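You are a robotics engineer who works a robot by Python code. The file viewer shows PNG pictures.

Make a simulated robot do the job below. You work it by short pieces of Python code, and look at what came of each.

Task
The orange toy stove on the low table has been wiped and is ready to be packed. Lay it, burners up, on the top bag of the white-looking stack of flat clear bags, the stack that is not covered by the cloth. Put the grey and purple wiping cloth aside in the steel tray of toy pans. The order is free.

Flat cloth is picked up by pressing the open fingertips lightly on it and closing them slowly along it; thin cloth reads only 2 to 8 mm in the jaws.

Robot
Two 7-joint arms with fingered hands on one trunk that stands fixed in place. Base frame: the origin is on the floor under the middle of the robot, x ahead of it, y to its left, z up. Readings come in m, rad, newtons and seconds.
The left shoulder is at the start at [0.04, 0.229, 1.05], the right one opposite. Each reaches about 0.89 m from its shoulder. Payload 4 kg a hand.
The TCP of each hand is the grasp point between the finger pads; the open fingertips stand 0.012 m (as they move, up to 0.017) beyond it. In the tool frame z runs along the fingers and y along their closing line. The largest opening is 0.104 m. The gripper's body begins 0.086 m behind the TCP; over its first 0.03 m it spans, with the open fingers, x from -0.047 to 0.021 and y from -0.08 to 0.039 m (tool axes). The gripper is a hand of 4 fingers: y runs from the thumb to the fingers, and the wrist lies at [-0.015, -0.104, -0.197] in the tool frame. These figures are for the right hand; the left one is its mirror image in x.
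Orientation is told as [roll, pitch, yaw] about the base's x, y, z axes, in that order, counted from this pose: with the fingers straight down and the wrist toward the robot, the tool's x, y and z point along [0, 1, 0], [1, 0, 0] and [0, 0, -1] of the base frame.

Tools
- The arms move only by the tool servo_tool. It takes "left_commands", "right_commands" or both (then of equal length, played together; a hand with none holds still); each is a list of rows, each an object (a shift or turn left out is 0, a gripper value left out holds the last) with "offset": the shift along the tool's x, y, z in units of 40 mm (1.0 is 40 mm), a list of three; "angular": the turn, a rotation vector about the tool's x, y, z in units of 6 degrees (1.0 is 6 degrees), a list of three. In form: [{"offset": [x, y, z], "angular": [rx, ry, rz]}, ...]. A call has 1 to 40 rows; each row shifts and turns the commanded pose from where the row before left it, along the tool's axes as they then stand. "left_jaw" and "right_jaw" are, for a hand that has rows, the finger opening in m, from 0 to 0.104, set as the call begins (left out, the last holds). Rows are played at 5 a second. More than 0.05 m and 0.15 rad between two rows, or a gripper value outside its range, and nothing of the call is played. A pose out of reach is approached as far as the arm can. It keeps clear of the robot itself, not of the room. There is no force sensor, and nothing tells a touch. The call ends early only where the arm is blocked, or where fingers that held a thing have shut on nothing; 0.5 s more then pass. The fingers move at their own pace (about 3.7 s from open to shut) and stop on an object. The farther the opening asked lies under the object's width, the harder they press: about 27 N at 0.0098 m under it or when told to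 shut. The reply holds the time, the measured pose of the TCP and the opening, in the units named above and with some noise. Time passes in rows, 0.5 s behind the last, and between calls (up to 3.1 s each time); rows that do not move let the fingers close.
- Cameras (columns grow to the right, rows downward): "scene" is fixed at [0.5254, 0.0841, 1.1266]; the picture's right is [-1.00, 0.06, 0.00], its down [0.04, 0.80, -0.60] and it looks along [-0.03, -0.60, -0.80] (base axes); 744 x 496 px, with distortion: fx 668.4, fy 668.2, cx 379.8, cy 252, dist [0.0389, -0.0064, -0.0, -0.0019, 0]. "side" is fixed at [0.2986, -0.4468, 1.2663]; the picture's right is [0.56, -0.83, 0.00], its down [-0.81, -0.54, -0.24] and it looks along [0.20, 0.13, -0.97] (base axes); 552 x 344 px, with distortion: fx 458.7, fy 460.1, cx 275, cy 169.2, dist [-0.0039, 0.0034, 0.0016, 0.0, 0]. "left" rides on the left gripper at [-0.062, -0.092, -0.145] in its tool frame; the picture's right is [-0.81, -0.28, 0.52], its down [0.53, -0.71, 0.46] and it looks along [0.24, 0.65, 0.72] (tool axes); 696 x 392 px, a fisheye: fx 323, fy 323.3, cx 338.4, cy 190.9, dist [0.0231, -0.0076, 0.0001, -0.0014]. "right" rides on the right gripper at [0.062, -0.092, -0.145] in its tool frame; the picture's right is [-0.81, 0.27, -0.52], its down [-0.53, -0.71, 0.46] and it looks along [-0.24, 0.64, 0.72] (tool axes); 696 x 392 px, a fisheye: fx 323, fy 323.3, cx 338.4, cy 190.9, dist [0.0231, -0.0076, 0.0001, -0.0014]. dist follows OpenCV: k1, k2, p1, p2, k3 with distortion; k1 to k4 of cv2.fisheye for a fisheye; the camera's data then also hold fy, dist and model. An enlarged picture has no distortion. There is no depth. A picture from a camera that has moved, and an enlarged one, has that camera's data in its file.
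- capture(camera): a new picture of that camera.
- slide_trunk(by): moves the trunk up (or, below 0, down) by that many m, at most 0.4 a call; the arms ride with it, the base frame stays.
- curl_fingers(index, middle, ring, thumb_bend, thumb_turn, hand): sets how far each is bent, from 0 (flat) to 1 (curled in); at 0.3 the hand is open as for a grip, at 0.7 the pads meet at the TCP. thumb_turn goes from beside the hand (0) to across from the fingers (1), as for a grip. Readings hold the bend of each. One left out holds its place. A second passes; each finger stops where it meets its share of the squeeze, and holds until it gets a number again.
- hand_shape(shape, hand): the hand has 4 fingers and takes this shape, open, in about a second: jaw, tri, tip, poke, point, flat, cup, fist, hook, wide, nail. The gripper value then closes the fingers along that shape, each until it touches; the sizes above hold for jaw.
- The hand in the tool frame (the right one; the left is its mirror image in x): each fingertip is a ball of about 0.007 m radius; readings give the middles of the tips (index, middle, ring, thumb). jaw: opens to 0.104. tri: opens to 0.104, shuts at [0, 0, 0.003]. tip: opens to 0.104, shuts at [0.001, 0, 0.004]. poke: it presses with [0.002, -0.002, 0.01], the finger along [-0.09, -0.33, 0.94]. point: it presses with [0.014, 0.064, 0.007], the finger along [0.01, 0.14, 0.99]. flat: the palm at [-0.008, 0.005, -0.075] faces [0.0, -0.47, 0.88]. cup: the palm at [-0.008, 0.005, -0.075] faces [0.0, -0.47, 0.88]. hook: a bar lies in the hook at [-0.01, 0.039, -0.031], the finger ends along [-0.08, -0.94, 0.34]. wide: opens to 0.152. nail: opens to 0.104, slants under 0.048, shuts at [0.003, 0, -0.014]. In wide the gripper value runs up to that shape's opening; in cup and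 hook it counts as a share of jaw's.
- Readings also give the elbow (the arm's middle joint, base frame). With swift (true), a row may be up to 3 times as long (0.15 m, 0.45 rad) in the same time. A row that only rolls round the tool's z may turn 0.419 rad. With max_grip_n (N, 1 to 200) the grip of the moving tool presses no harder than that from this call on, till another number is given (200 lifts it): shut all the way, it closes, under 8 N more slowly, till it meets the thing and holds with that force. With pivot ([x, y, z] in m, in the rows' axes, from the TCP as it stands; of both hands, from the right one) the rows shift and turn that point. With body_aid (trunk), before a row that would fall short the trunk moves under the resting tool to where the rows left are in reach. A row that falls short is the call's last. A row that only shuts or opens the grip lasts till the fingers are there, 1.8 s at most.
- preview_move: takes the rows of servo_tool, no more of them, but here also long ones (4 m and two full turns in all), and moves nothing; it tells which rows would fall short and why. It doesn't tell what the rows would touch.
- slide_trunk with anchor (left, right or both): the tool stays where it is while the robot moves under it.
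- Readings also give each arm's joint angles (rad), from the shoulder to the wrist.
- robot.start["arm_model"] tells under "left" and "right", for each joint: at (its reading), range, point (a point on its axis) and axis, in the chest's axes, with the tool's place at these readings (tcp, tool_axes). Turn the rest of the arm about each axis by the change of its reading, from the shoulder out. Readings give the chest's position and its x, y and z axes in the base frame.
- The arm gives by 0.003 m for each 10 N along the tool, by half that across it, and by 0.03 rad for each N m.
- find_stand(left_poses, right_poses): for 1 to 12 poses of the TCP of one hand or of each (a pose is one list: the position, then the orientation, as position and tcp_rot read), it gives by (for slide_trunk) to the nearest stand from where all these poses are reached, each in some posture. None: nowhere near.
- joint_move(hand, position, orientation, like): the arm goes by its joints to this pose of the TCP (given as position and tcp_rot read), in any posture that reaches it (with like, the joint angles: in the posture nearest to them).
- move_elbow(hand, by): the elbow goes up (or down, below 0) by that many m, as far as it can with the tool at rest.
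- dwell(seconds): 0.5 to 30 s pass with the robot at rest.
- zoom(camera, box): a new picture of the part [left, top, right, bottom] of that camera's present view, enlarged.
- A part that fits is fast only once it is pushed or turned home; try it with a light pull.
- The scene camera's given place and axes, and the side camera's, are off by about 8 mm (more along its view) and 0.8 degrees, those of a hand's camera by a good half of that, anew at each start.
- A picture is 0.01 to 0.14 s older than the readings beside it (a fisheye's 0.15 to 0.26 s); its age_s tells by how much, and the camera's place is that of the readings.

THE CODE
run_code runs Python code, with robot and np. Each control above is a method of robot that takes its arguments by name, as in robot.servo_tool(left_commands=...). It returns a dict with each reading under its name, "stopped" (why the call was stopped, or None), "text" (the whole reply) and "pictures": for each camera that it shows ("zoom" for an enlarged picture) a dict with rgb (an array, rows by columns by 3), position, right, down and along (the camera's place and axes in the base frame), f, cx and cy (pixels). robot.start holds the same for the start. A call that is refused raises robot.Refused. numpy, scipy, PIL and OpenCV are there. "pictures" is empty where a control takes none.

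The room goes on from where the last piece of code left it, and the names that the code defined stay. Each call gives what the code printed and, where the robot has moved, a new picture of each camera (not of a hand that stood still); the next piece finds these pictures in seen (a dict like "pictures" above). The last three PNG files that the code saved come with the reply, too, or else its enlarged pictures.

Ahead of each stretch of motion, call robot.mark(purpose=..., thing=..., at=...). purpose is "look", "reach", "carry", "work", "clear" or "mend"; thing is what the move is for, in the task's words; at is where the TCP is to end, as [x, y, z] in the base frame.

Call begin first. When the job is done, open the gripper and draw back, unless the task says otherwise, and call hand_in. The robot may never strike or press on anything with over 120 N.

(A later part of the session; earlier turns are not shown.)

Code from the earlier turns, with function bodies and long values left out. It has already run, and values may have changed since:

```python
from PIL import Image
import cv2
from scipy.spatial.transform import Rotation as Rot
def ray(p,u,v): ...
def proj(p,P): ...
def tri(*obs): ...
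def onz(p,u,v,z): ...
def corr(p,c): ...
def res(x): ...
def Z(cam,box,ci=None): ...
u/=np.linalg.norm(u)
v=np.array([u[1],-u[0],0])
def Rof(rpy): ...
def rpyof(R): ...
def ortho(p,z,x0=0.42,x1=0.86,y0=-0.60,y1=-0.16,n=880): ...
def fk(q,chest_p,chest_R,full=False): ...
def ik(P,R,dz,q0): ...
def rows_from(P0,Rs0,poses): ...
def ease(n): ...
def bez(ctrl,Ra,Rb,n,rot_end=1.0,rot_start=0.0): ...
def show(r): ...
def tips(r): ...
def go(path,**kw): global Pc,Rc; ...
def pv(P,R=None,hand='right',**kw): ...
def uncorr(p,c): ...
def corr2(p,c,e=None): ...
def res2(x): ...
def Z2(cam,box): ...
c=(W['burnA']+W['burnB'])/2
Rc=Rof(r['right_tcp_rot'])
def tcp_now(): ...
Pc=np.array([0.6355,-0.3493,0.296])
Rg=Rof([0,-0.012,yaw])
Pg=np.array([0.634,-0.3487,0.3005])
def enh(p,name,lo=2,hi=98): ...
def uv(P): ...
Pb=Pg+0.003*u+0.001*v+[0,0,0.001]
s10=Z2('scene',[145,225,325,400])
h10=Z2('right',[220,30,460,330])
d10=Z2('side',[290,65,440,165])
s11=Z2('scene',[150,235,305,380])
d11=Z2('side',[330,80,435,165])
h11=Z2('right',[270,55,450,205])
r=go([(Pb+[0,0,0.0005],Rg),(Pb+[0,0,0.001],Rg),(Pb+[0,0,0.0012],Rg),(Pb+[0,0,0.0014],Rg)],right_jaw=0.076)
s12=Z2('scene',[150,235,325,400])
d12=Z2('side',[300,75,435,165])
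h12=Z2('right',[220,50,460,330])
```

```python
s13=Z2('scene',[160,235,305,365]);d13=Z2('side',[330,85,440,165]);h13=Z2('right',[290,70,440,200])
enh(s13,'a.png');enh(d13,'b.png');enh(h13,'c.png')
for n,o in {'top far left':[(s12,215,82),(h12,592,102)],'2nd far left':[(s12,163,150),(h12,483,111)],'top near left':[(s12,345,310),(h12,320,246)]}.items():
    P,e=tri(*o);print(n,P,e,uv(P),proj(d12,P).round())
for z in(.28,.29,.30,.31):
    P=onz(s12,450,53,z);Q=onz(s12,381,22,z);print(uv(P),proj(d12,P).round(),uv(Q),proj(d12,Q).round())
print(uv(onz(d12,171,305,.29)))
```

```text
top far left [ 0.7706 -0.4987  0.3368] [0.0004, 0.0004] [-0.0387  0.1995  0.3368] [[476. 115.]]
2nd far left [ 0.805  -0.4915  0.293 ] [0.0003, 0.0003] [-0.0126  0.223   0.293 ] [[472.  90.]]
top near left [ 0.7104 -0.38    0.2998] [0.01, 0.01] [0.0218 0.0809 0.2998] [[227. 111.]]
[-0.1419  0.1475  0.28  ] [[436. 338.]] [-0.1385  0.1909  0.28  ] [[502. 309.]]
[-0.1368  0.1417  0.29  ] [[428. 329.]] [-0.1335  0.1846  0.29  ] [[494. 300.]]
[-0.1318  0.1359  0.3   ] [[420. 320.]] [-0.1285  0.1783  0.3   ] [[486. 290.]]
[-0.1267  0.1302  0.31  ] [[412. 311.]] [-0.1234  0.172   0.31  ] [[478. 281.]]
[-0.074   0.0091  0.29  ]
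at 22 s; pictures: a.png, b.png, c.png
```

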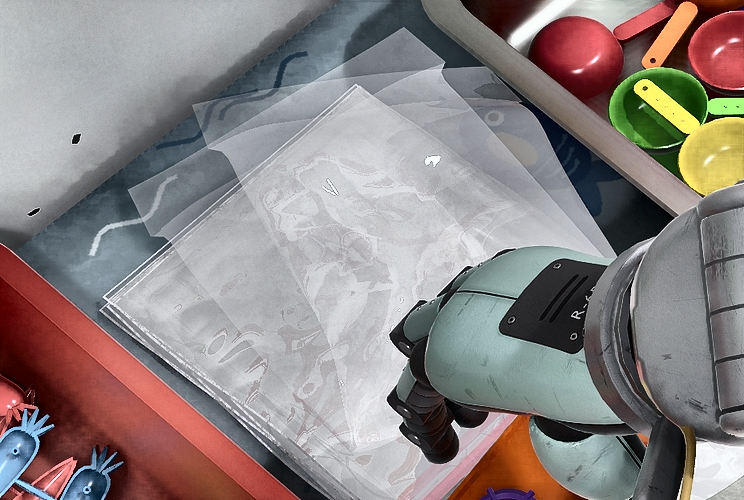

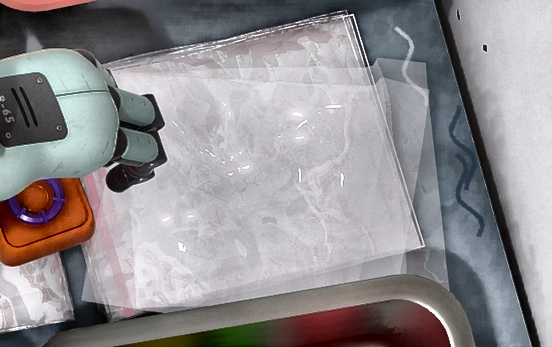

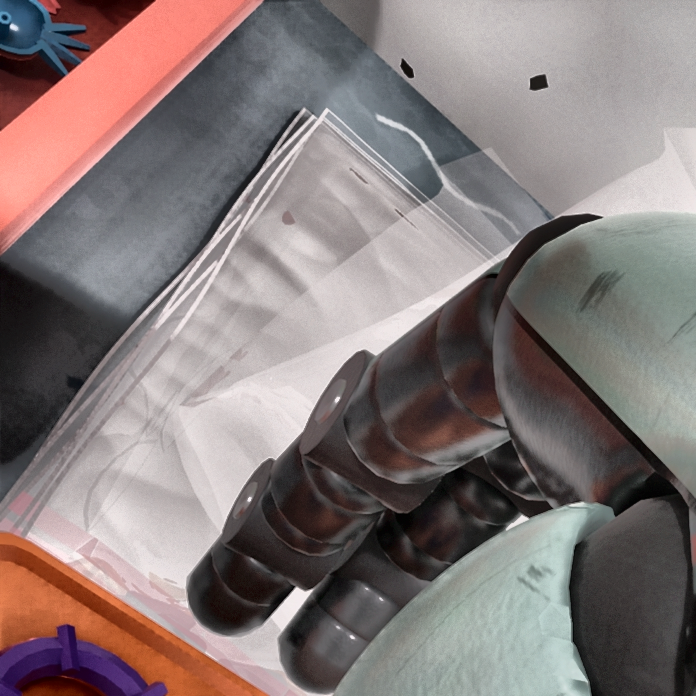

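```python
T=tips(r);piv=(T[0]+T[1])/2
P0_,R0_=Pc.copy(),Rc.copy();path=[]
for e in ease(8):
    Rz=Rot.from_rotvec([0,0,0.31*e]).as_matrix()
    path.append((piv+Rz@(P0_-piv)-0.003*e*v,Rz@R0_))
Pe,Re=path[-1]
path+=[(Pe+[0,0,dz],Re) for dz in(0.002,0.007,0.012)]
robot.mark(purpose='mend',thing='top bag of the white-looking stack',at=[float(x) for x in path[-1][0]])
r=go(path)
s14=Z2('scene',[150,235,325,400]);d14=Z2('side',[300,75,435,165]);h14=Z2('right',[220,50,460,330])
enh(s14,'a.png');enh(d14,'b.png');enh(h14,'c.png')
```

```text
aim [ 0.6272 -0.3575  0.3149] [-0.    -0.012 -0.32 ]
stopped None t 24.2 pos [0.6276, -0.3576, 0.3153] rot [-0.003, -0.012, -0.322] w 0.0796 
tips [[0.0059, 0.0469, 0.0048], [-0.0103, 0.0444, 0.0042], [-0.0284, 0.046, 0.0003], [0.0004, -0.0459, 0.003]] bend [0.4, 0.41, 0.41, 0.39, 0.99] 
q [0.421, 0.398, -0.232, 1.3, 0.155, -1.042, 0.494] elbow [0.1977, -0.3573, 0.5184] trunk [-0.005, 0.502] [0.011, -0.0004, 0.7998] left [0.3835, -0.0297, 0.5739]
tips base [[0.674, -0.3669, 0.311], [0.6665, -0.3814, 0.3117], [0.6622, -0.3991, 0.3156], [0.5842, -0.3427, 0.3117]]
at 24 s; pictures: scene, right, side, a.png, b.png, c.png
```

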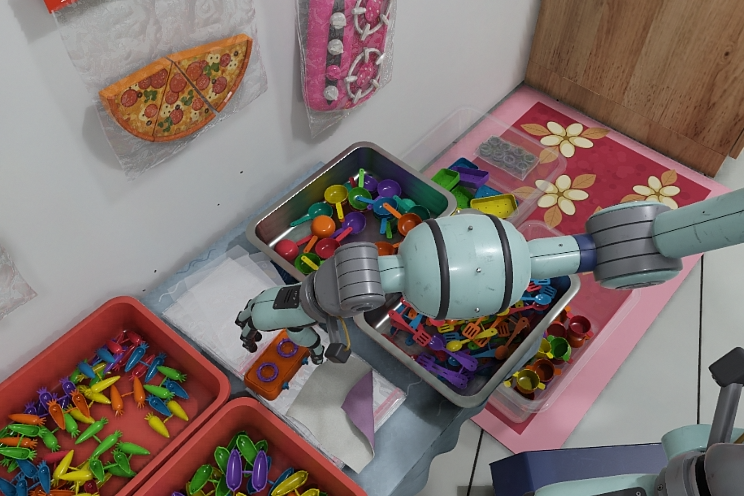

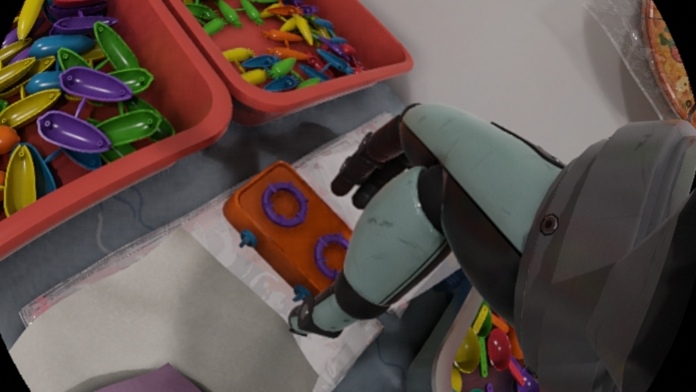

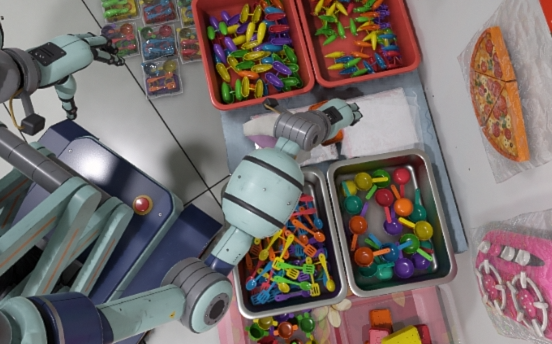

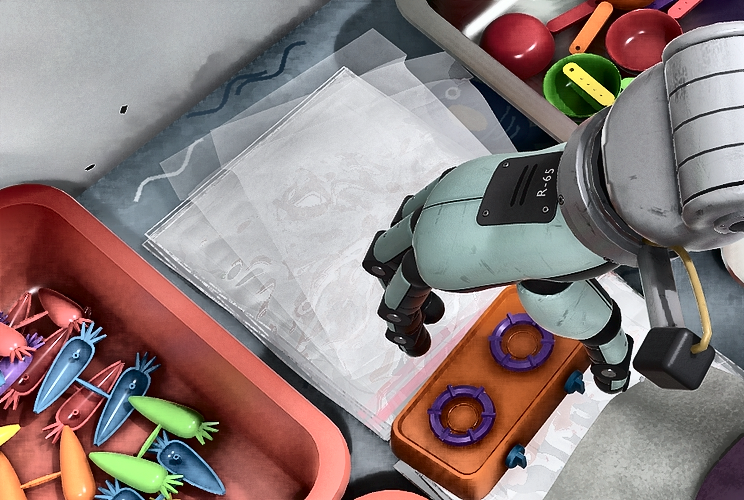

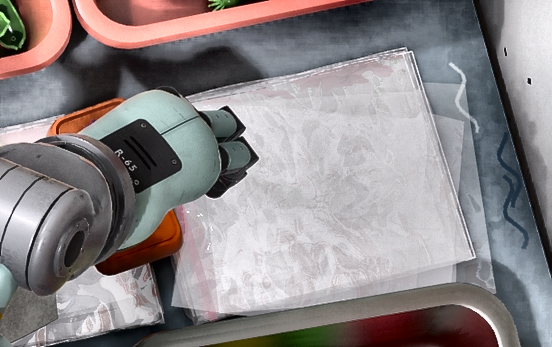

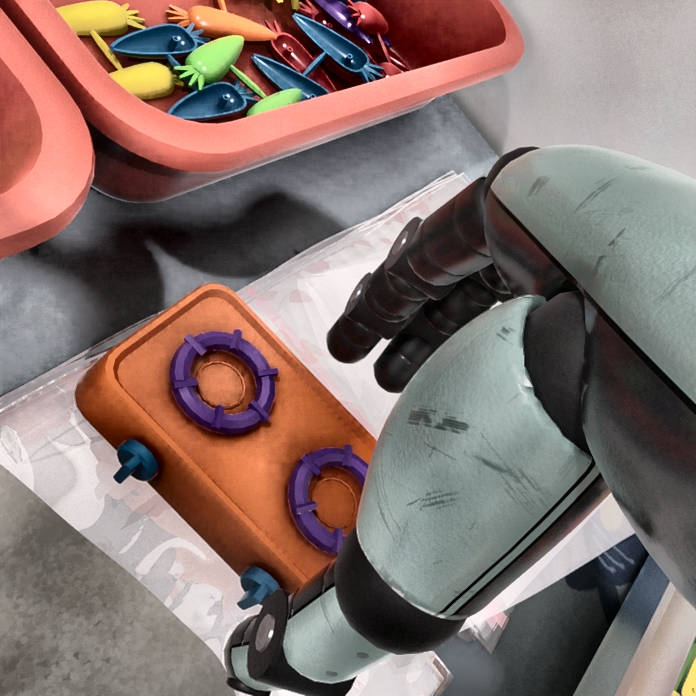

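```python
def avgZ(cam,box,n=4):
    ps=[Z2(cam,box) for i in range(n)];p=dict(ps[0]);p['rgb']=np.mean([q['rgb'] for q in ps],0).round().astype(np.uint8);return p
def ortho_uv(p,z,name,u0=-0.17,u1=0.08,v0=-0.04,v1=0.25,k=3200,clip=4):
    us=np.arange(u1,u0,-1/k);vs=np.arange(v1,v0,-1/k);U,V=np.meshgrid(us,vs)
    P=c+U.ravel()[:,None]*u+V.ravel()[:,None]*v;P[:,2]=z
    q=proj(p,P).reshape(len(vs),len(us),2).astype(np.float32)
    src=np.ascontiguousarray(p['rgb'])
    if clip:
        lab=cv2.cvtColor(src,cv2.COLOR_RGB2LAB);lab[...,0]=cv2.createCLAHE(clipLimit=clip,tileGridSize=(4,4)).apply(lab[...,0]);src=cv2.cvtColor(lab,cv2.COLOR_LAB2RGB)
    im=cv2.remap(src,q[...,0],q[...,1],cv2.INTER_CUBIC)
    for a in np.arange(np.ceil(u0*50)/50,u1,.02):
        cv2.putText(im,'%d'%round(a*1000),(int((u1-a)*k)-12,14),0,.45,(255,255,0))
        for b in np.arange(np.ceil(v0*50)/50,v1,.02):
            cv2.circle(im,(int((u1-a)*k),int((v1-b)*k)),2,(0,160,0),-1);cv2.putText(im,'%d'%round(b*1000),(2,int((v1-b)*k)+4),0,.45,(255,255,0))
    Image.fromarray(im).save(name)
s15=avgZ('scene',[150,235,320,400]);d15=avgZ('side',[315,80,435,165]);h15=avgZ('right',[255,120,385,240])
ortho_uv(s15,.288,'a.png');ortho_uv(d15,.288,'b.png');enh(h15,'c.png')
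```

```text
at 25 s; pictures: a.png, b.png, c.png
```

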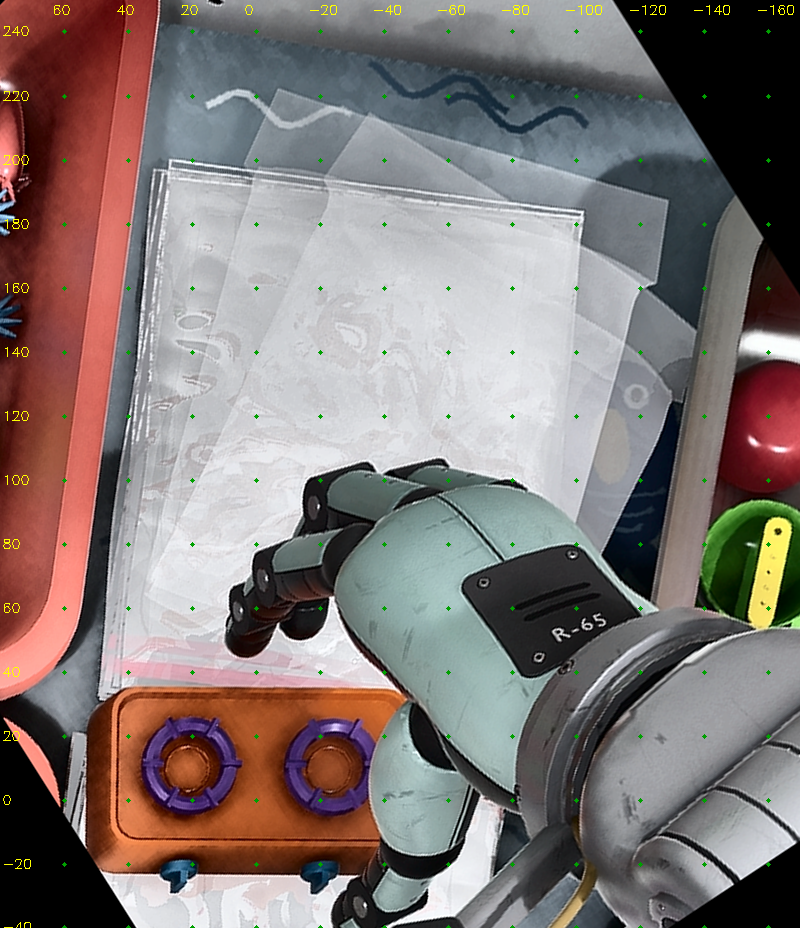

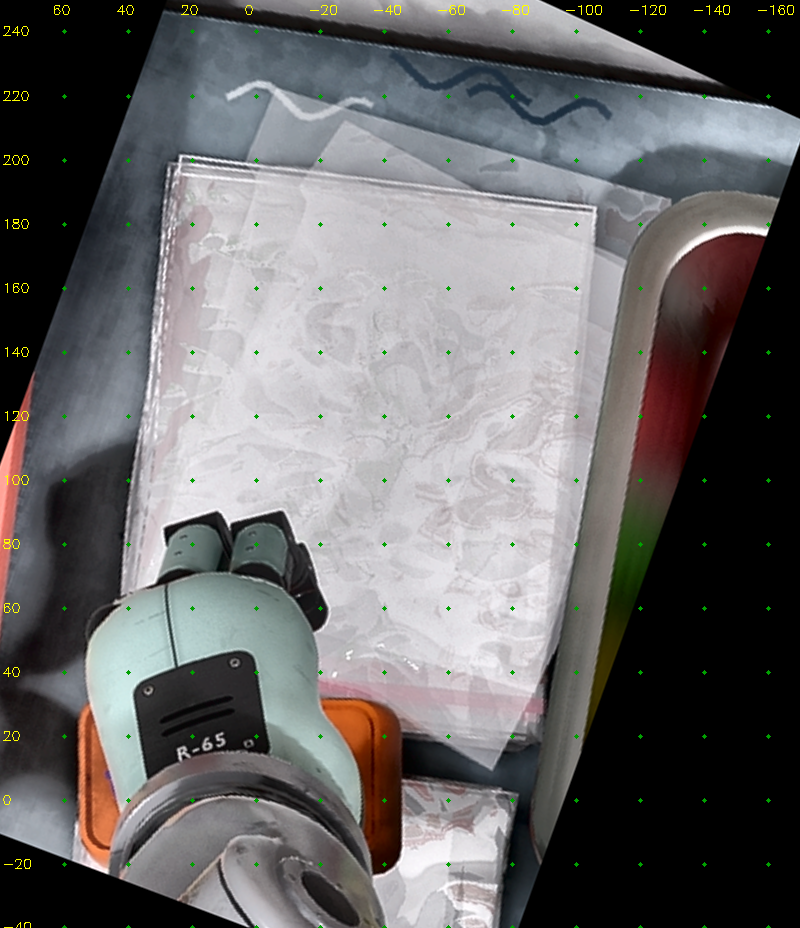

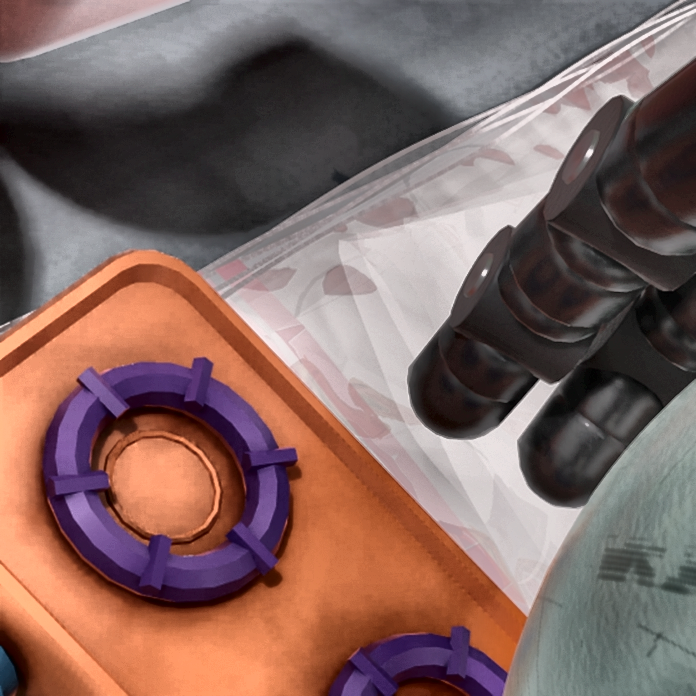

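```python
l15=Z2('left',[495,60,570,110])
bA=tri((s14,462,414),(h14,224,383));print(bA,uv(bA[0]))
bB=onz(s14,521,342,bA[0][2]);print(uv(bB),uv(onz(s14,462,414,bA[0][2])))
print(uv(tri((s14,521,462),(h14,122,474))[0]))
def xyz(a,b,z):
    P=c+a*u+b*v;P[2]=z;return P
for yw in(-0.85,-1.0,-1.15):
    for (a,b) in((-0.05,0.105),(-0.045,0.097),(-0.04,0.089)):
        P=xyz(a,b,0.30);q,e=ik(P+[-.004,0,.005],Rof([0,-.012,yw]),-.25,np.array(r['right_joint angles']))
        print(yw,a,b,P.round(3),q[3].round(2),round(e,4),pv(P,Rof([0,-.012,yw])).split('\n')[0][:100])
Image.fromarray(l15['rgb']).save('a.png')
```

```text
(array([ 0.6508, -0.3317,  0.3039]), [0.0001, 0.0001]) [0.0256 0.0042 0.3039]
[-0.0175  0.0039  0.3039] [0.0256 0.0043 0.3039]
[ 0.0263 -0.0277  0.2919]
-0.85 -0.05 0.105 [ 0.688 -0.452  0.3  ] 0.52 0.0 every row is in reach
-0.85 -0.045 0.097 [ 0.684 -0.443  0.3  ] 0.6 0.0 every row is in reach
-0.85 -0.04 0.089 [ 0.681 -0.435  0.3  ] 0.67 0.0 every row is in reach
-1.0 -0.05 0.105 [ 0.688 -0.452  0.3  ] 0.33 0.0 right hand would fall short: row 1 (row 1: the arm is stretched; short by 0.005 m and 0.017 rad; no 
-1.0 -0.045 0.097 [ 0.684 -0.443  0.3  ] 0.47 0.0 every row is in reach
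-1.0 -0.04 0.089 [ 0.681 -0.435  0.3  ] 0.56 0.0 every row is in reach
-1.15 -0.05 0.105 [ 0.688 -0.452  0.3  ] 0.18 0.0065 right hand would fall short: row 1 (row 1: the arm is stretched; short by 0.011 m and 0.07 rad; no c
-1.15 -0.045 0.097 [ 0.684 -0.443  0.3  ] 0.18 0.0024 right hand would fall short: row 1 (row 1: the arm is stretched; short by 0.007 m and 0.052 rad; no 
-1.15 -0.04 0.089 [ 0.681 -0.435  0.3  ] 0.34 0.0 every row is in reach
at 25 s; pictures: scene, side, a.png
```

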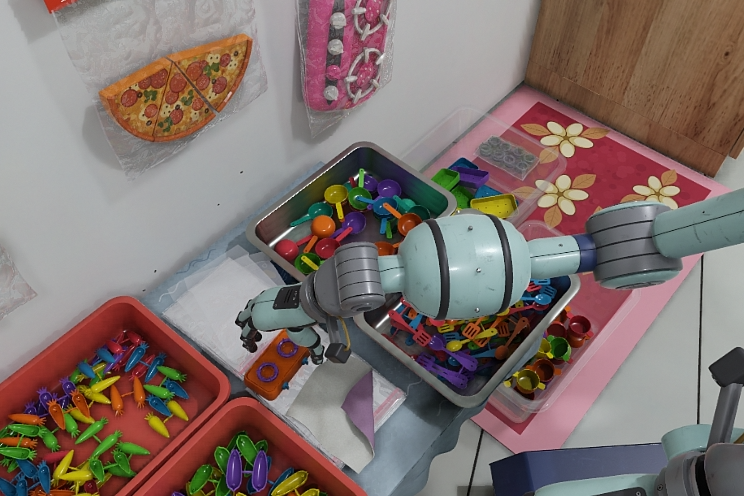

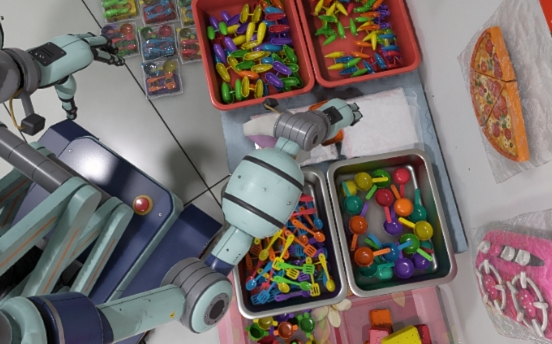

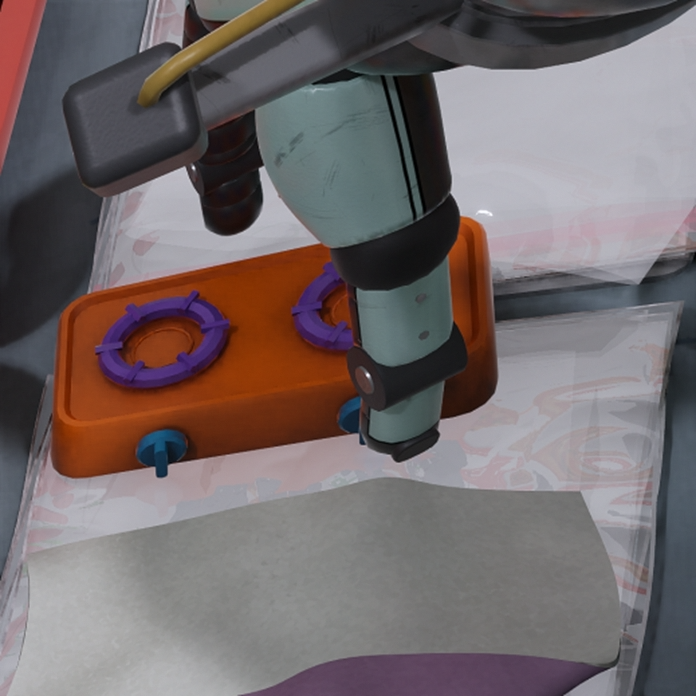

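```python
Pg2=xyz(0.007,0.0035,0.302)
robot.mark(purpose='mend',thing='orange toy stove',at=[float(x) for x in Pg2])
r=go(bez([Pc,Pg2+[0,0,0.014],Pg2+[0,0,0.012],Pg2],Rc,Rg,7,rot_end=0.65),right_jaw=0.057)
h16=avgZ('right',[255,140,400,340],2);d16=avgZ('side',[305,90,385,160],2);s16=avgZ('scene',[205,300,320,400],2)
enh(s16,'a.png');enh(d16,'b.png');enh(h16,'c.png');print([uv(t).tolist() for t in tips(r)])
```

```text
aim [ 0.6392 -0.3463  0.302 ] [ 0.    -0.012 -0.63 ]
stopped None t 26.3 pos [0.641, -0.3458, 0.3027] rot [0.001, -0.012, -0.626] w 0.057 
tips [[0.0068, 0.0364, 0.0039], [-0.0113, 0.035, 0.0043], [-0.0276, 0.0358, 0.0001], [0.0008, -0.0371, 0.0026]] bend [0.48, 0.48, 0.48, 0.48, 1.0] 
q [0.482, 0.265, -0.208, 1.182, -0.127, -1.122, 0.81] elbow [0.2216, -0.3149, 0.5199] trunk [-0.005, 0.502] [0.011, -0.0004, 0.7998] left [0.3835, -0.0297, 0.5739]
tips base [[0.6745, -0.3616, 0.2992], [0.6628, -0.3755, 0.2988], [0.6538, -0.3891, 0.303], [0.6114, -0.3234, 0.2997]]
[[0.0154, 0.0411, 0.2992], [-0.0027, 0.0397, 0.2988], [-0.019, 0.0406, 0.303], [0.0091, -0.0324, 0.2997]]
at 27 s; pictures: scene, right, side, a.png, b.png, c.png
```

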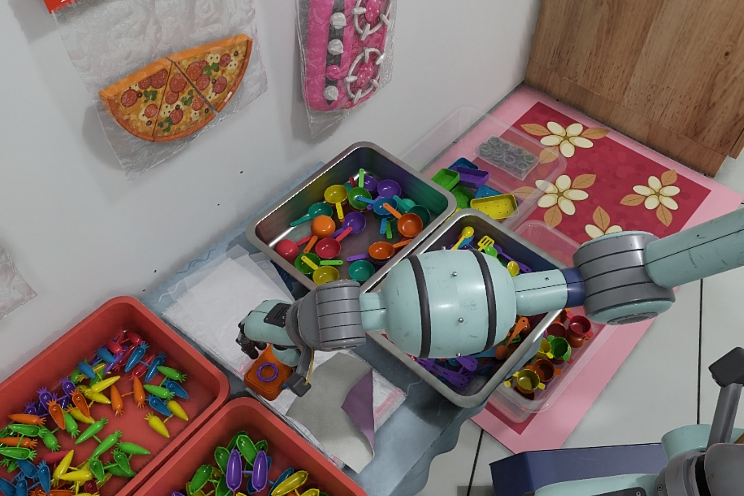

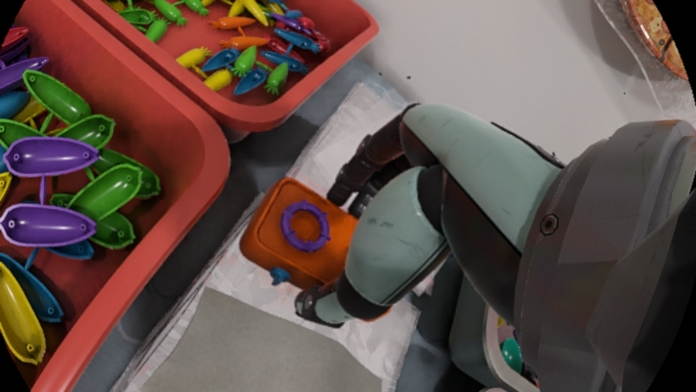

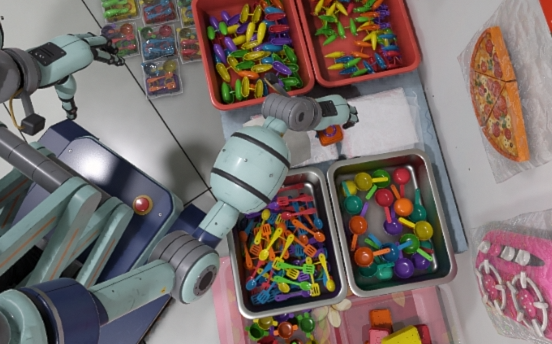

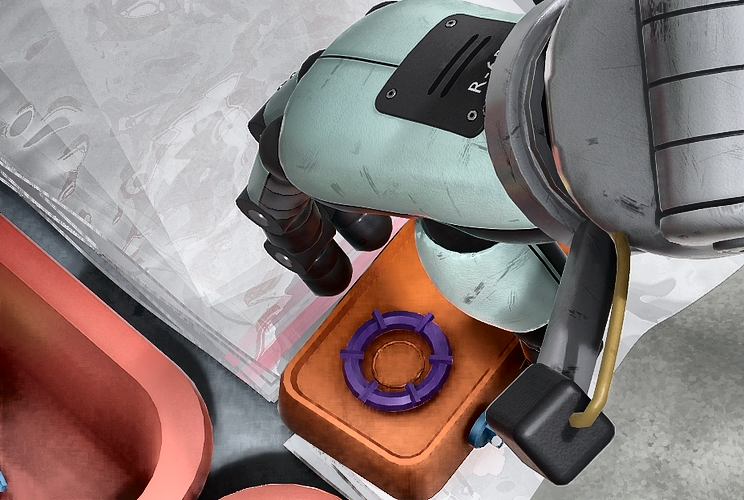

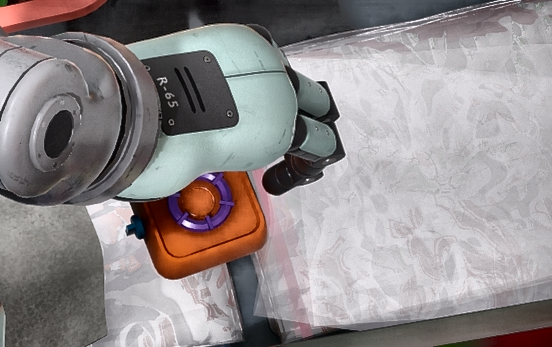

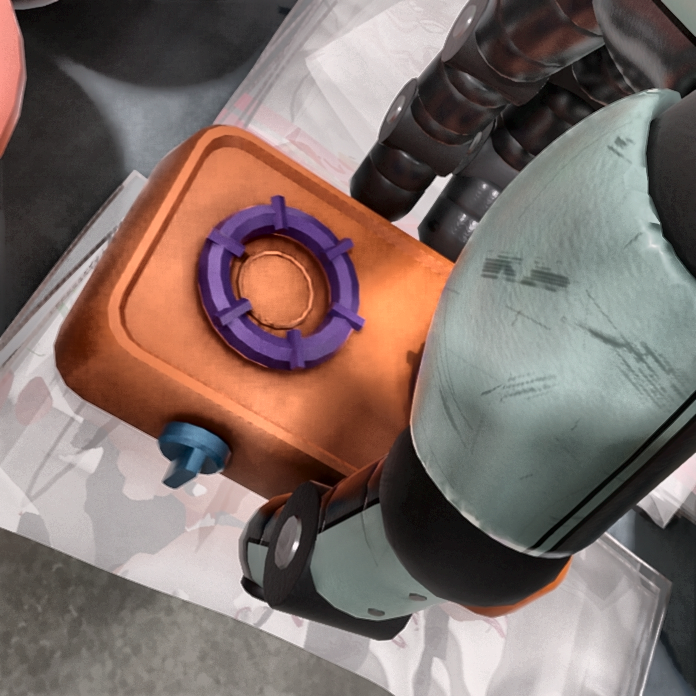

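```python
Pg3=Pg2-0.0015*u+[0,0,-0.0015]
r=go([(Pg3,Rg)]*3,right_jaw=0.03,max_grip_n=10);r_grip2=r
h17=Z2('right',[255,140,400,340])
if 0.042<r['right_width']<0.054:
    Pp=xyz(-0.045,0.097,0.305)
    robot.mark(purpose='carry',thing='orange toy stove',at=[float(x) for x in Pp])
    r=go([(Pg3+[0,0,dz],Rg) for dz in(0.003,0.009,0.017,0.024)])
h18=Z2('right',[255,140,400,340]);d18=avgZ('side',[305,80,435,165],2);s18=avgZ('scene',[150,235,325,400],2)
enh(s18,'a.png');enh(d18,'b.png');Image.fromarray(np.hstack([h17['rgb'],h18['rgb']])).save('c.png')
```

```text
aim [ 0.6383 -0.3475  0.3005] [ 0.    -0.012 -0.63 ]
stopped None t 30.9 pos [0.638, -0.3482, 0.3005] rot [0.001, -0.012, -0.626] w 0.0473 
tips [[0.0063, 0.0293, 0.0044], [-0.0112, 0.0298, 0.0039], [-0.0279, 0.0299, 0.0014], [0.0011, -0.0343, 0.003]] bend [0.52, 0.52, 0.53, 0.51, 1.0] 
q [0.478, 0.269, -0.206, 1.183, -0.126, -1.121, 0.81] elbow [0.2205, -0.3142, 0.5181] trunk [-0.005, 0.502] [0.0109, -0.0004, 0.7998] left [0.3834, -0.0297, 0.574]
tips base [[0.6655, -0.3603, 0.2965], [0.6556, -0.3748, 0.2969], [0.6459, -0.3883, 0.2994], [0.6109, -0.3272, 0.2971]]
aim [ 0.6383 -0.3475  0.3245] [ 0.    -0.012 -0.63 ]
stopped None t 32.3 pos [0.6387, -0.3477, 0.3255] rot [0.001, -0.012, -0.626] w 0.0469 
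tips [[0.0063, 0.0293, 0.0044], [-0.0112, 0.0298, 0.0039], [-0.0279, 0.0299, 0.0014], [0.0011, -0.0343, 0.003]] bend [0.52, 0.52, 0.53, 0.51, 1.0] 
q [0.478, 0.278, -0.197, 1.257, -0.112, -1.189, 0.787] elbow [0.2221, -0.3179, 0.5172] trunk [-0.005, 0.502] [0.011, -0.0004, 0.7998] left [0.3835, -0.0297, 0.5739]
tips base [[0.6662, -0.3598, 0.3215], [0.6563, -0.3743, 0.3219], [0.6466, -0.3878, 0.3244], [0.6116, -0.3267, 0.3221]]
at 32 s; pictures: scene, right, side, a.png, b.png, c.png
```

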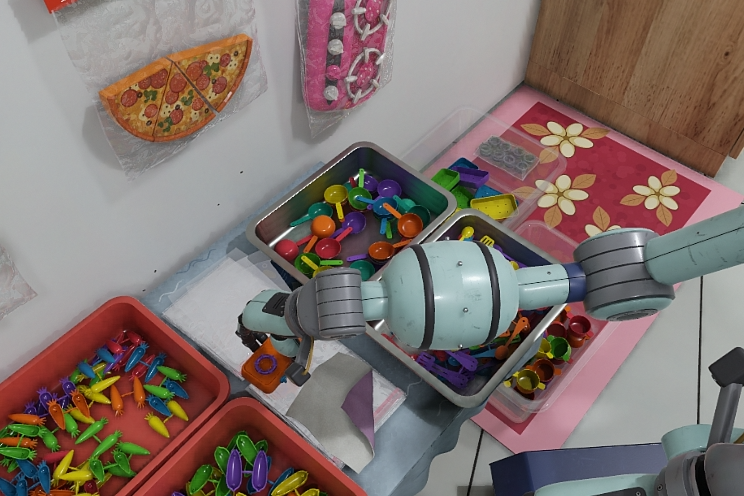

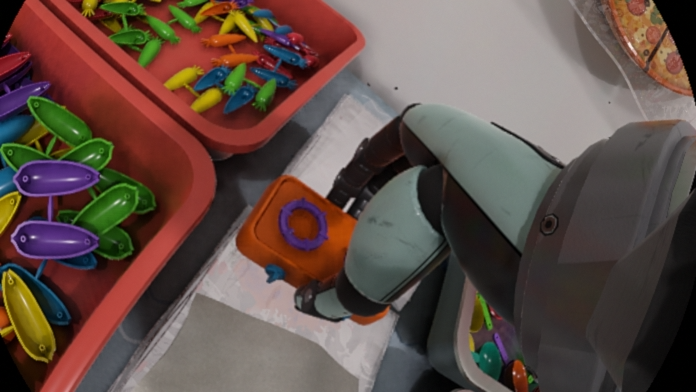

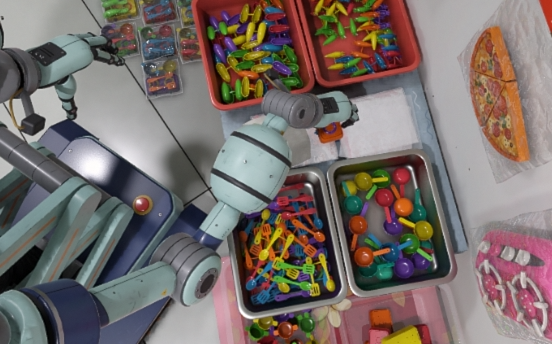

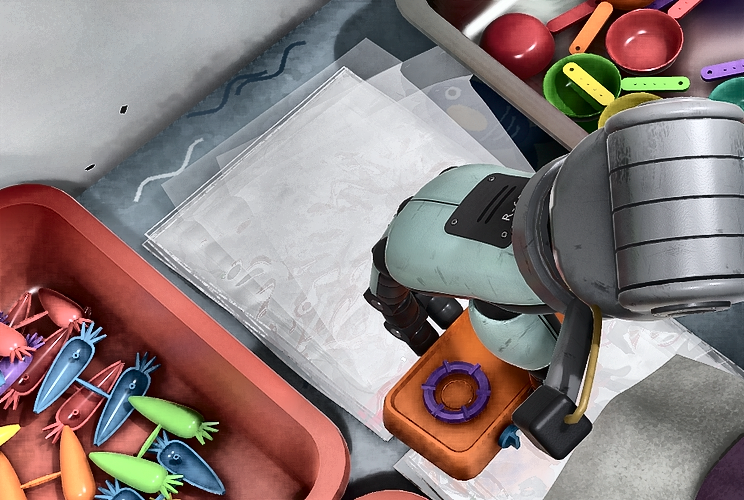

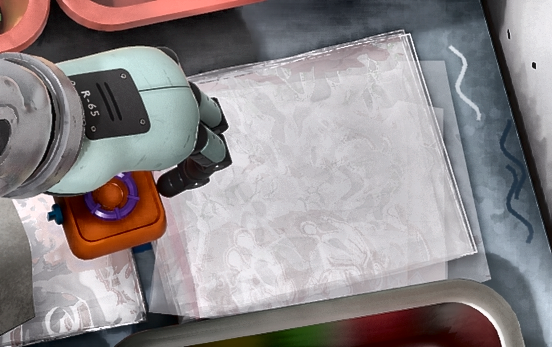

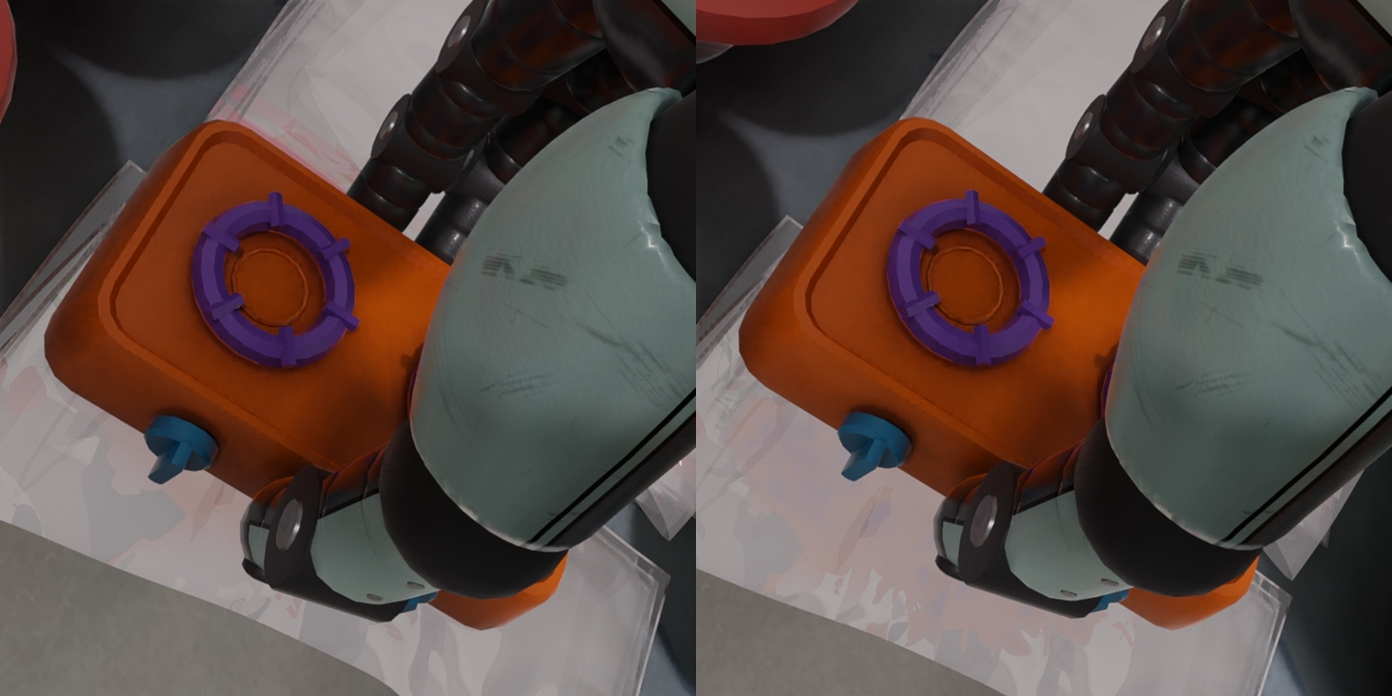

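```python
P,e=tri((h18,596,578),(d18,146,312));print(uv(P),e)
l18=avgZ('left',[495,50,585,110],2)
ortho_uv(s18,.29,'a.png');ortho_uv(d18,.29,'b.png');enh(l18,'c.png')
bA=tri((s18,456,392),(h18,273,283));print(bA,uv(bA[0]),uv(np.array(r['right_position'])))
```

```text
[-0.0769  0.004   0.2901] [0.0013, 0.0013]
(array([ 0.6499, -0.33  ,  0.3292]), [0.0002, 0.0002]) [0.0265 0.0025 0.3292] [0.0056 0.0039 0.3255]
at 32 s; pictures: a.png, b.png, c.png
```

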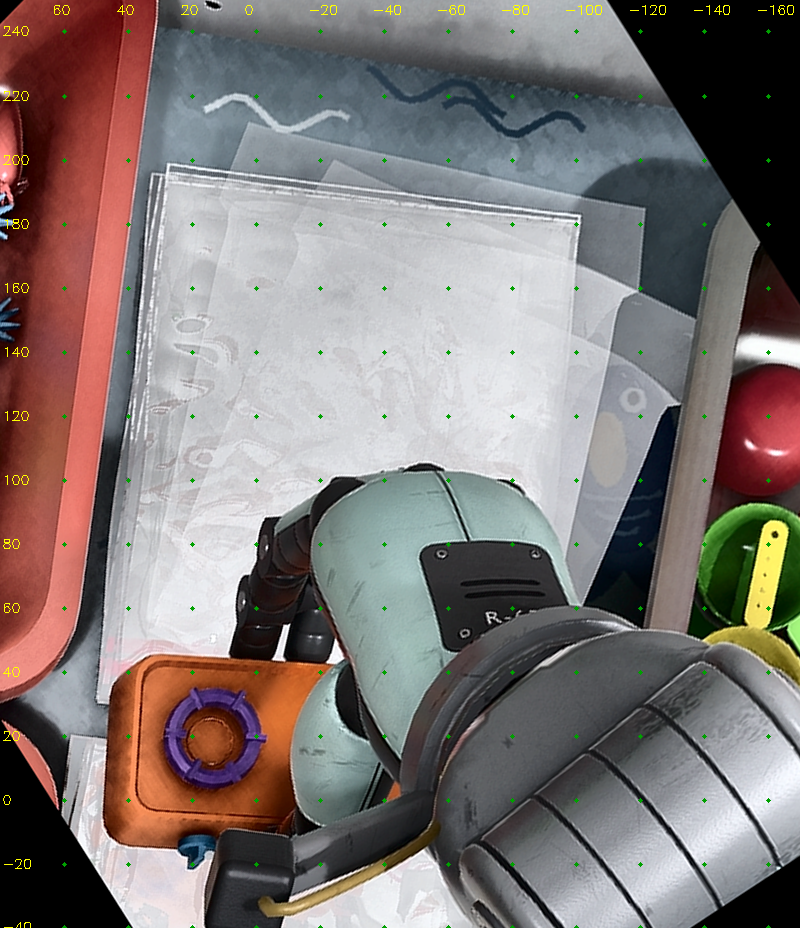

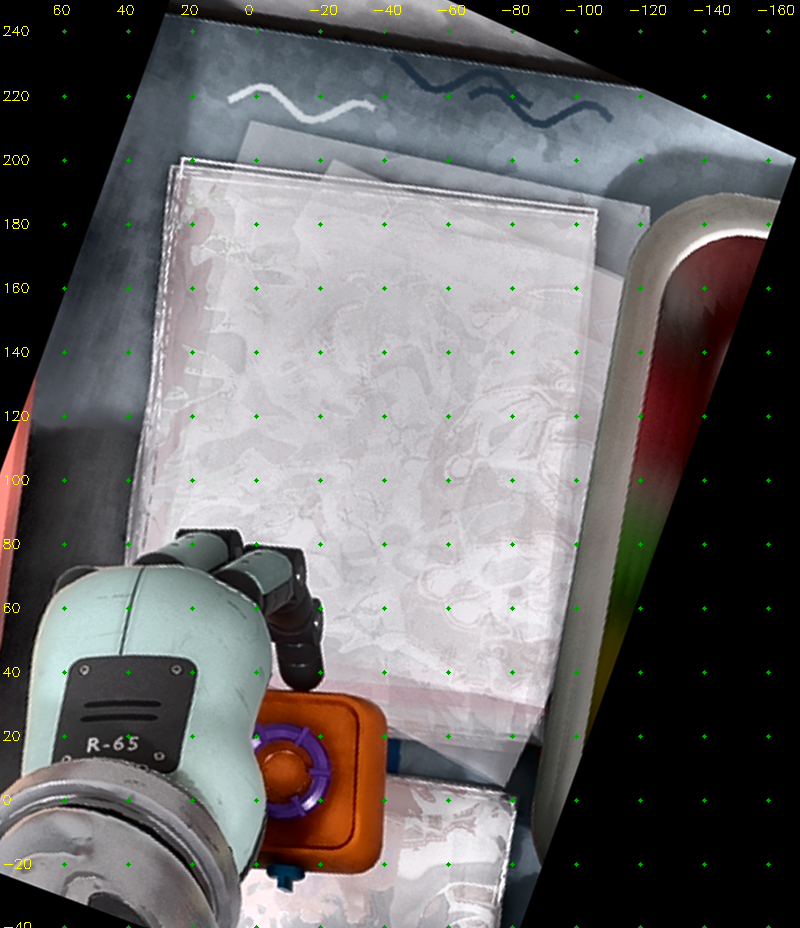

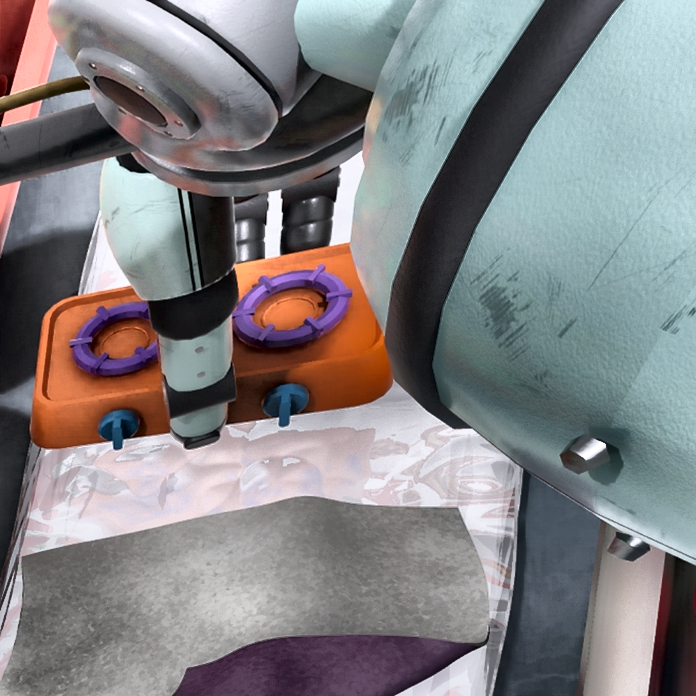

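```python
Pp=xyz(-0.047,0.098,0.3048);Rp=Rof([0,-0.012,-0.98])
path=bez([Pc,Pc+[0,0,0.008],Pp+[0,0,0.034],Pp+[0,0,0.026],Pp+[0,0,0.004]],Rc,Rp,9,rot_end=0.85)+[(Pp+[0,0,0.0015],Rp),(Pp,Rp)]
t=robot.preview_move(right_commands=rows_from(Pc,Rc,path))['text'];print(t)
if t.startswith('every'):
    robot.mark(purpose='carry',thing='orange toy stove',at=[float(x) for x in Pp])
    r=go(path)
    h19=Z2('right',[255,140,400,340]);d19=avgZ('side',[305,70,435,165],2);s19=avgZ('scene',[150,235,325,400],2)
    enh(s19,'a.png');enh(d19,'b.png');Image.fromarray(np.hstack([h18['rgb'],h19['rgb']])).save('c.png')
```

```text
every row is in reach
right fingertips at the last pose, as now bent (base frame): [[0.706, -0.467, 0.301], [0.691, -0.477, 0.301], [0.677, -0.486, 0.304], [0.666, -0.417, 0.302]]
aim [ 0.6837 -0.4456  0.3048] [ 0.    -0.012 -0.98 ]
stopped None t 35.0 pos [0.6834, -0.4458, 0.3076] rot [0.003, -0.01, -0.976] w 0.0465 
tips [[0.0063, 0.0293, 0.0044], [-0.0112, 0.0298, 0.0039], [-0.0279, 0.0299, 0.0014], [0.0011, -0.0343, 0.003]] bend [0.52, 0.52, 0.53, 0.51, 1.0] 
q [0.813, 0.264, -0.143, 0.583, -0.278, -0.986, 1.056] elbow [0.3027, -0.3148, 0.5942] trunk [-0.005, 0.502] [0.0107, -0.0003, 0.7999] left [0.3833, -0.0296, 0.5741]
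tips base [[0.7051, -0.4666, 0.3035], [0.6909, -0.4768, 0.304], [0.6771, -0.4862, 0.3064], [0.6651, -0.4168, 0.3043]]
at 35 s; pictures: scene, right, side, a.png, b.png, c.png
```

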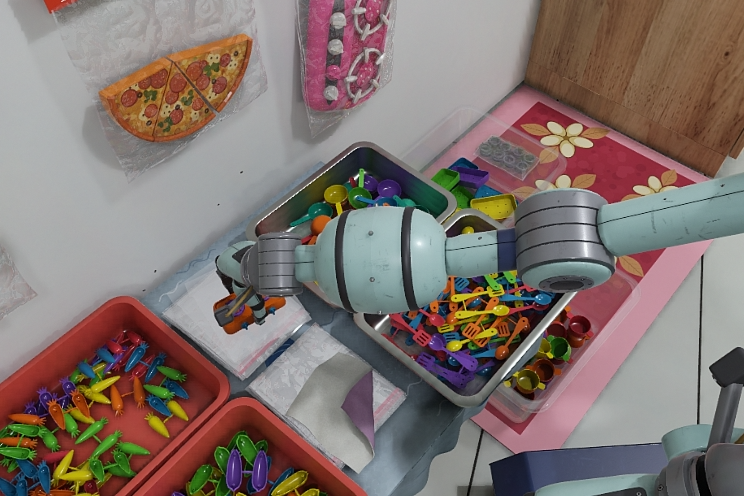

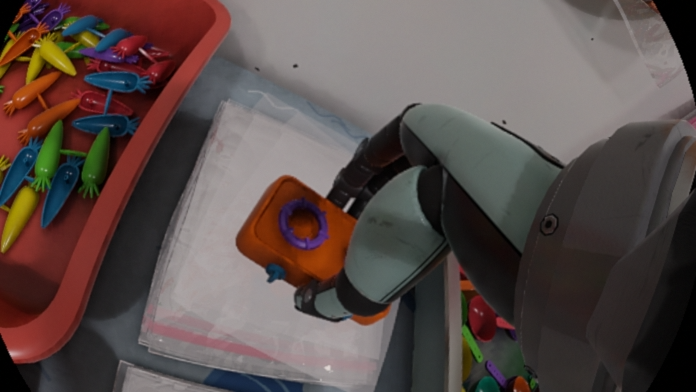

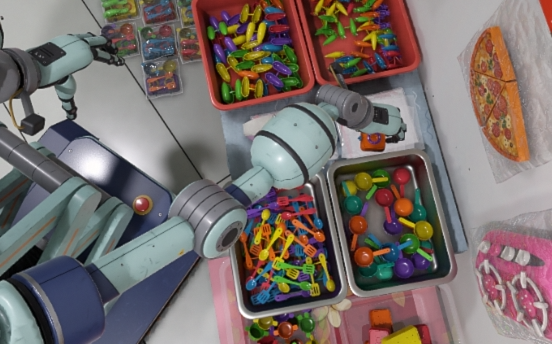

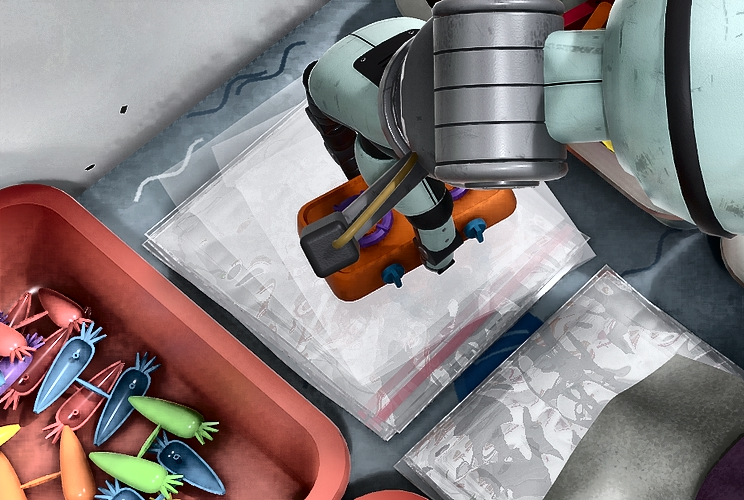

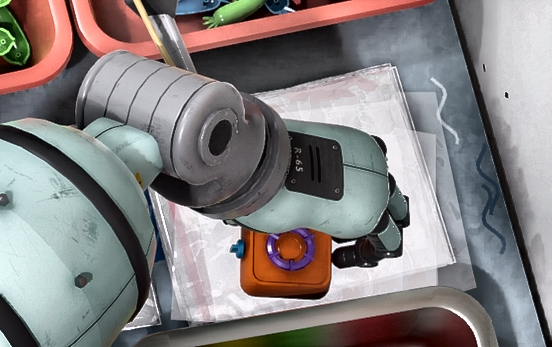

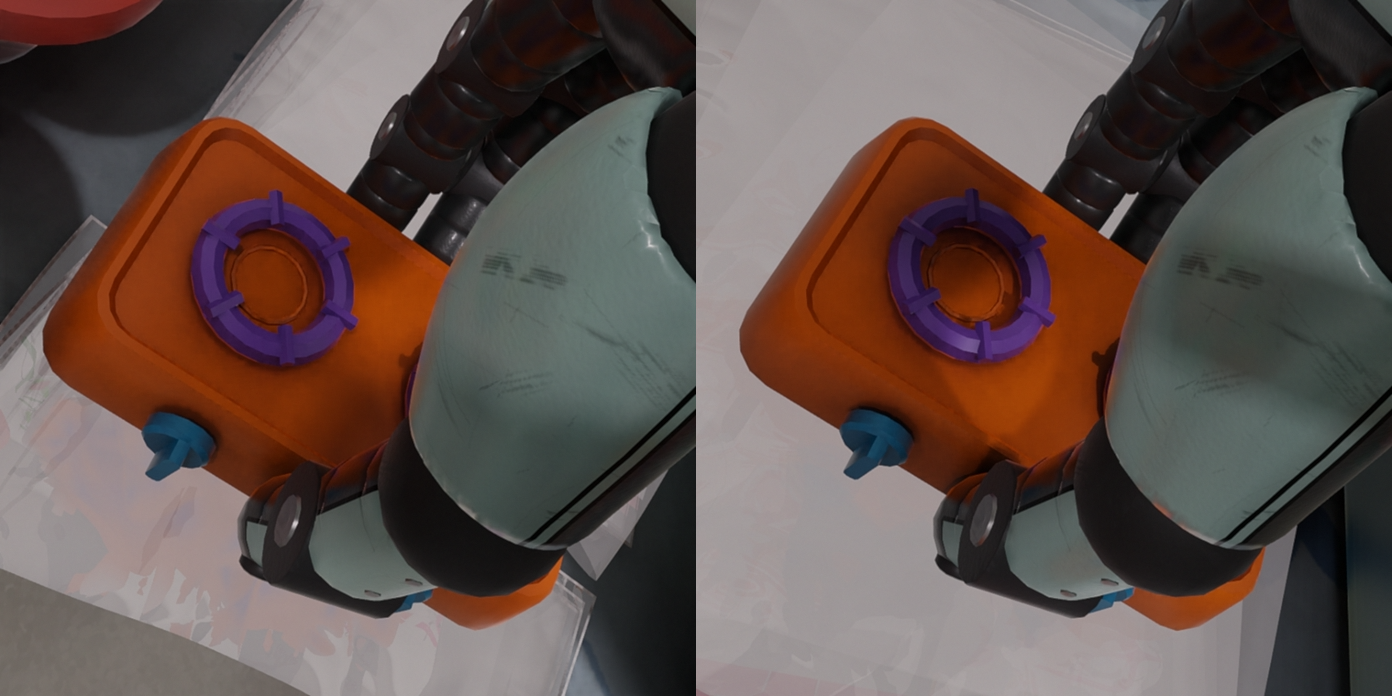

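```python
robot.mark(purpose='clear',thing='orange toy stove',at=[float(x) for x in Pp])
r=go([(Pp+[0,0,0.0012],Rp)]*2,right_jaw=0.08)
Pt=Pp.copy();Pt[2]=0.3005
Pe=Pt+0.019*u+0.006*v;Re=Rof([0,-0.012,-0.98+0.24])
path=[(Pt+[0,0,0.0025],Rp),(Pt,Rp),(Pt,Rp)]+bez([Pt,Pe],Rp,Re,9)
t=robot.preview_move(right_commands=rows_from(Pc,Rc,path))['text'];print(t)
d20=avgZ('side',[305,70,435,165],2);s20=avgZ('scene',[150,235,325,400],2);h20=avgZ('right',[120,70,440,392],2)
enh(s20,'a.png');enh(d20,'b.png');enh(h20,'c.png')
```

```text
aim [ 0.6837 -0.4456  0.306 ] [ 0.    -0.012 -0.98 ]
stopped None t 36.3 pos [0.6838, -0.4446, 0.3054] rot [0.002, -0.008, -0.976] w 0.052 
tips [[0.0061, 0.0329, 0.0035], [-0.0113, 0.0321, 0.0043], [-0.0283, 0.0313, 0.0017], [0.0007, -0.0366, 0.0037]] bend [0.5, 0.51, 0.52, 0.48, 0.99] 
q [0.812, 0.262, -0.143, 0.585, -0.279, -0.986, 1.058] elbow [0.3001, -0.3125, 0.5935] trunk [-0.005, 0.502] [0.011, -0.0004, 0.7998] left [0.3835, -0.0297, 0.574]
tips base [[0.7073, -0.4685, 0.3022], [0.6925, -0.4775, 0.3013], [0.6779, -0.4864, 0.3039], [0.6639, -0.4139, 0.3014]]
every row is in reach
right fingertips at the last pose, as now bent (base frame): [[0.729, -0.453, 0.297], [0.717, -0.464, 0.297], [0.705, -0.476, 0.3], [0.673, -0.408, 0.297]]
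at 37 s; pictures: scene, right, side, a.png, b.png, c.png
```

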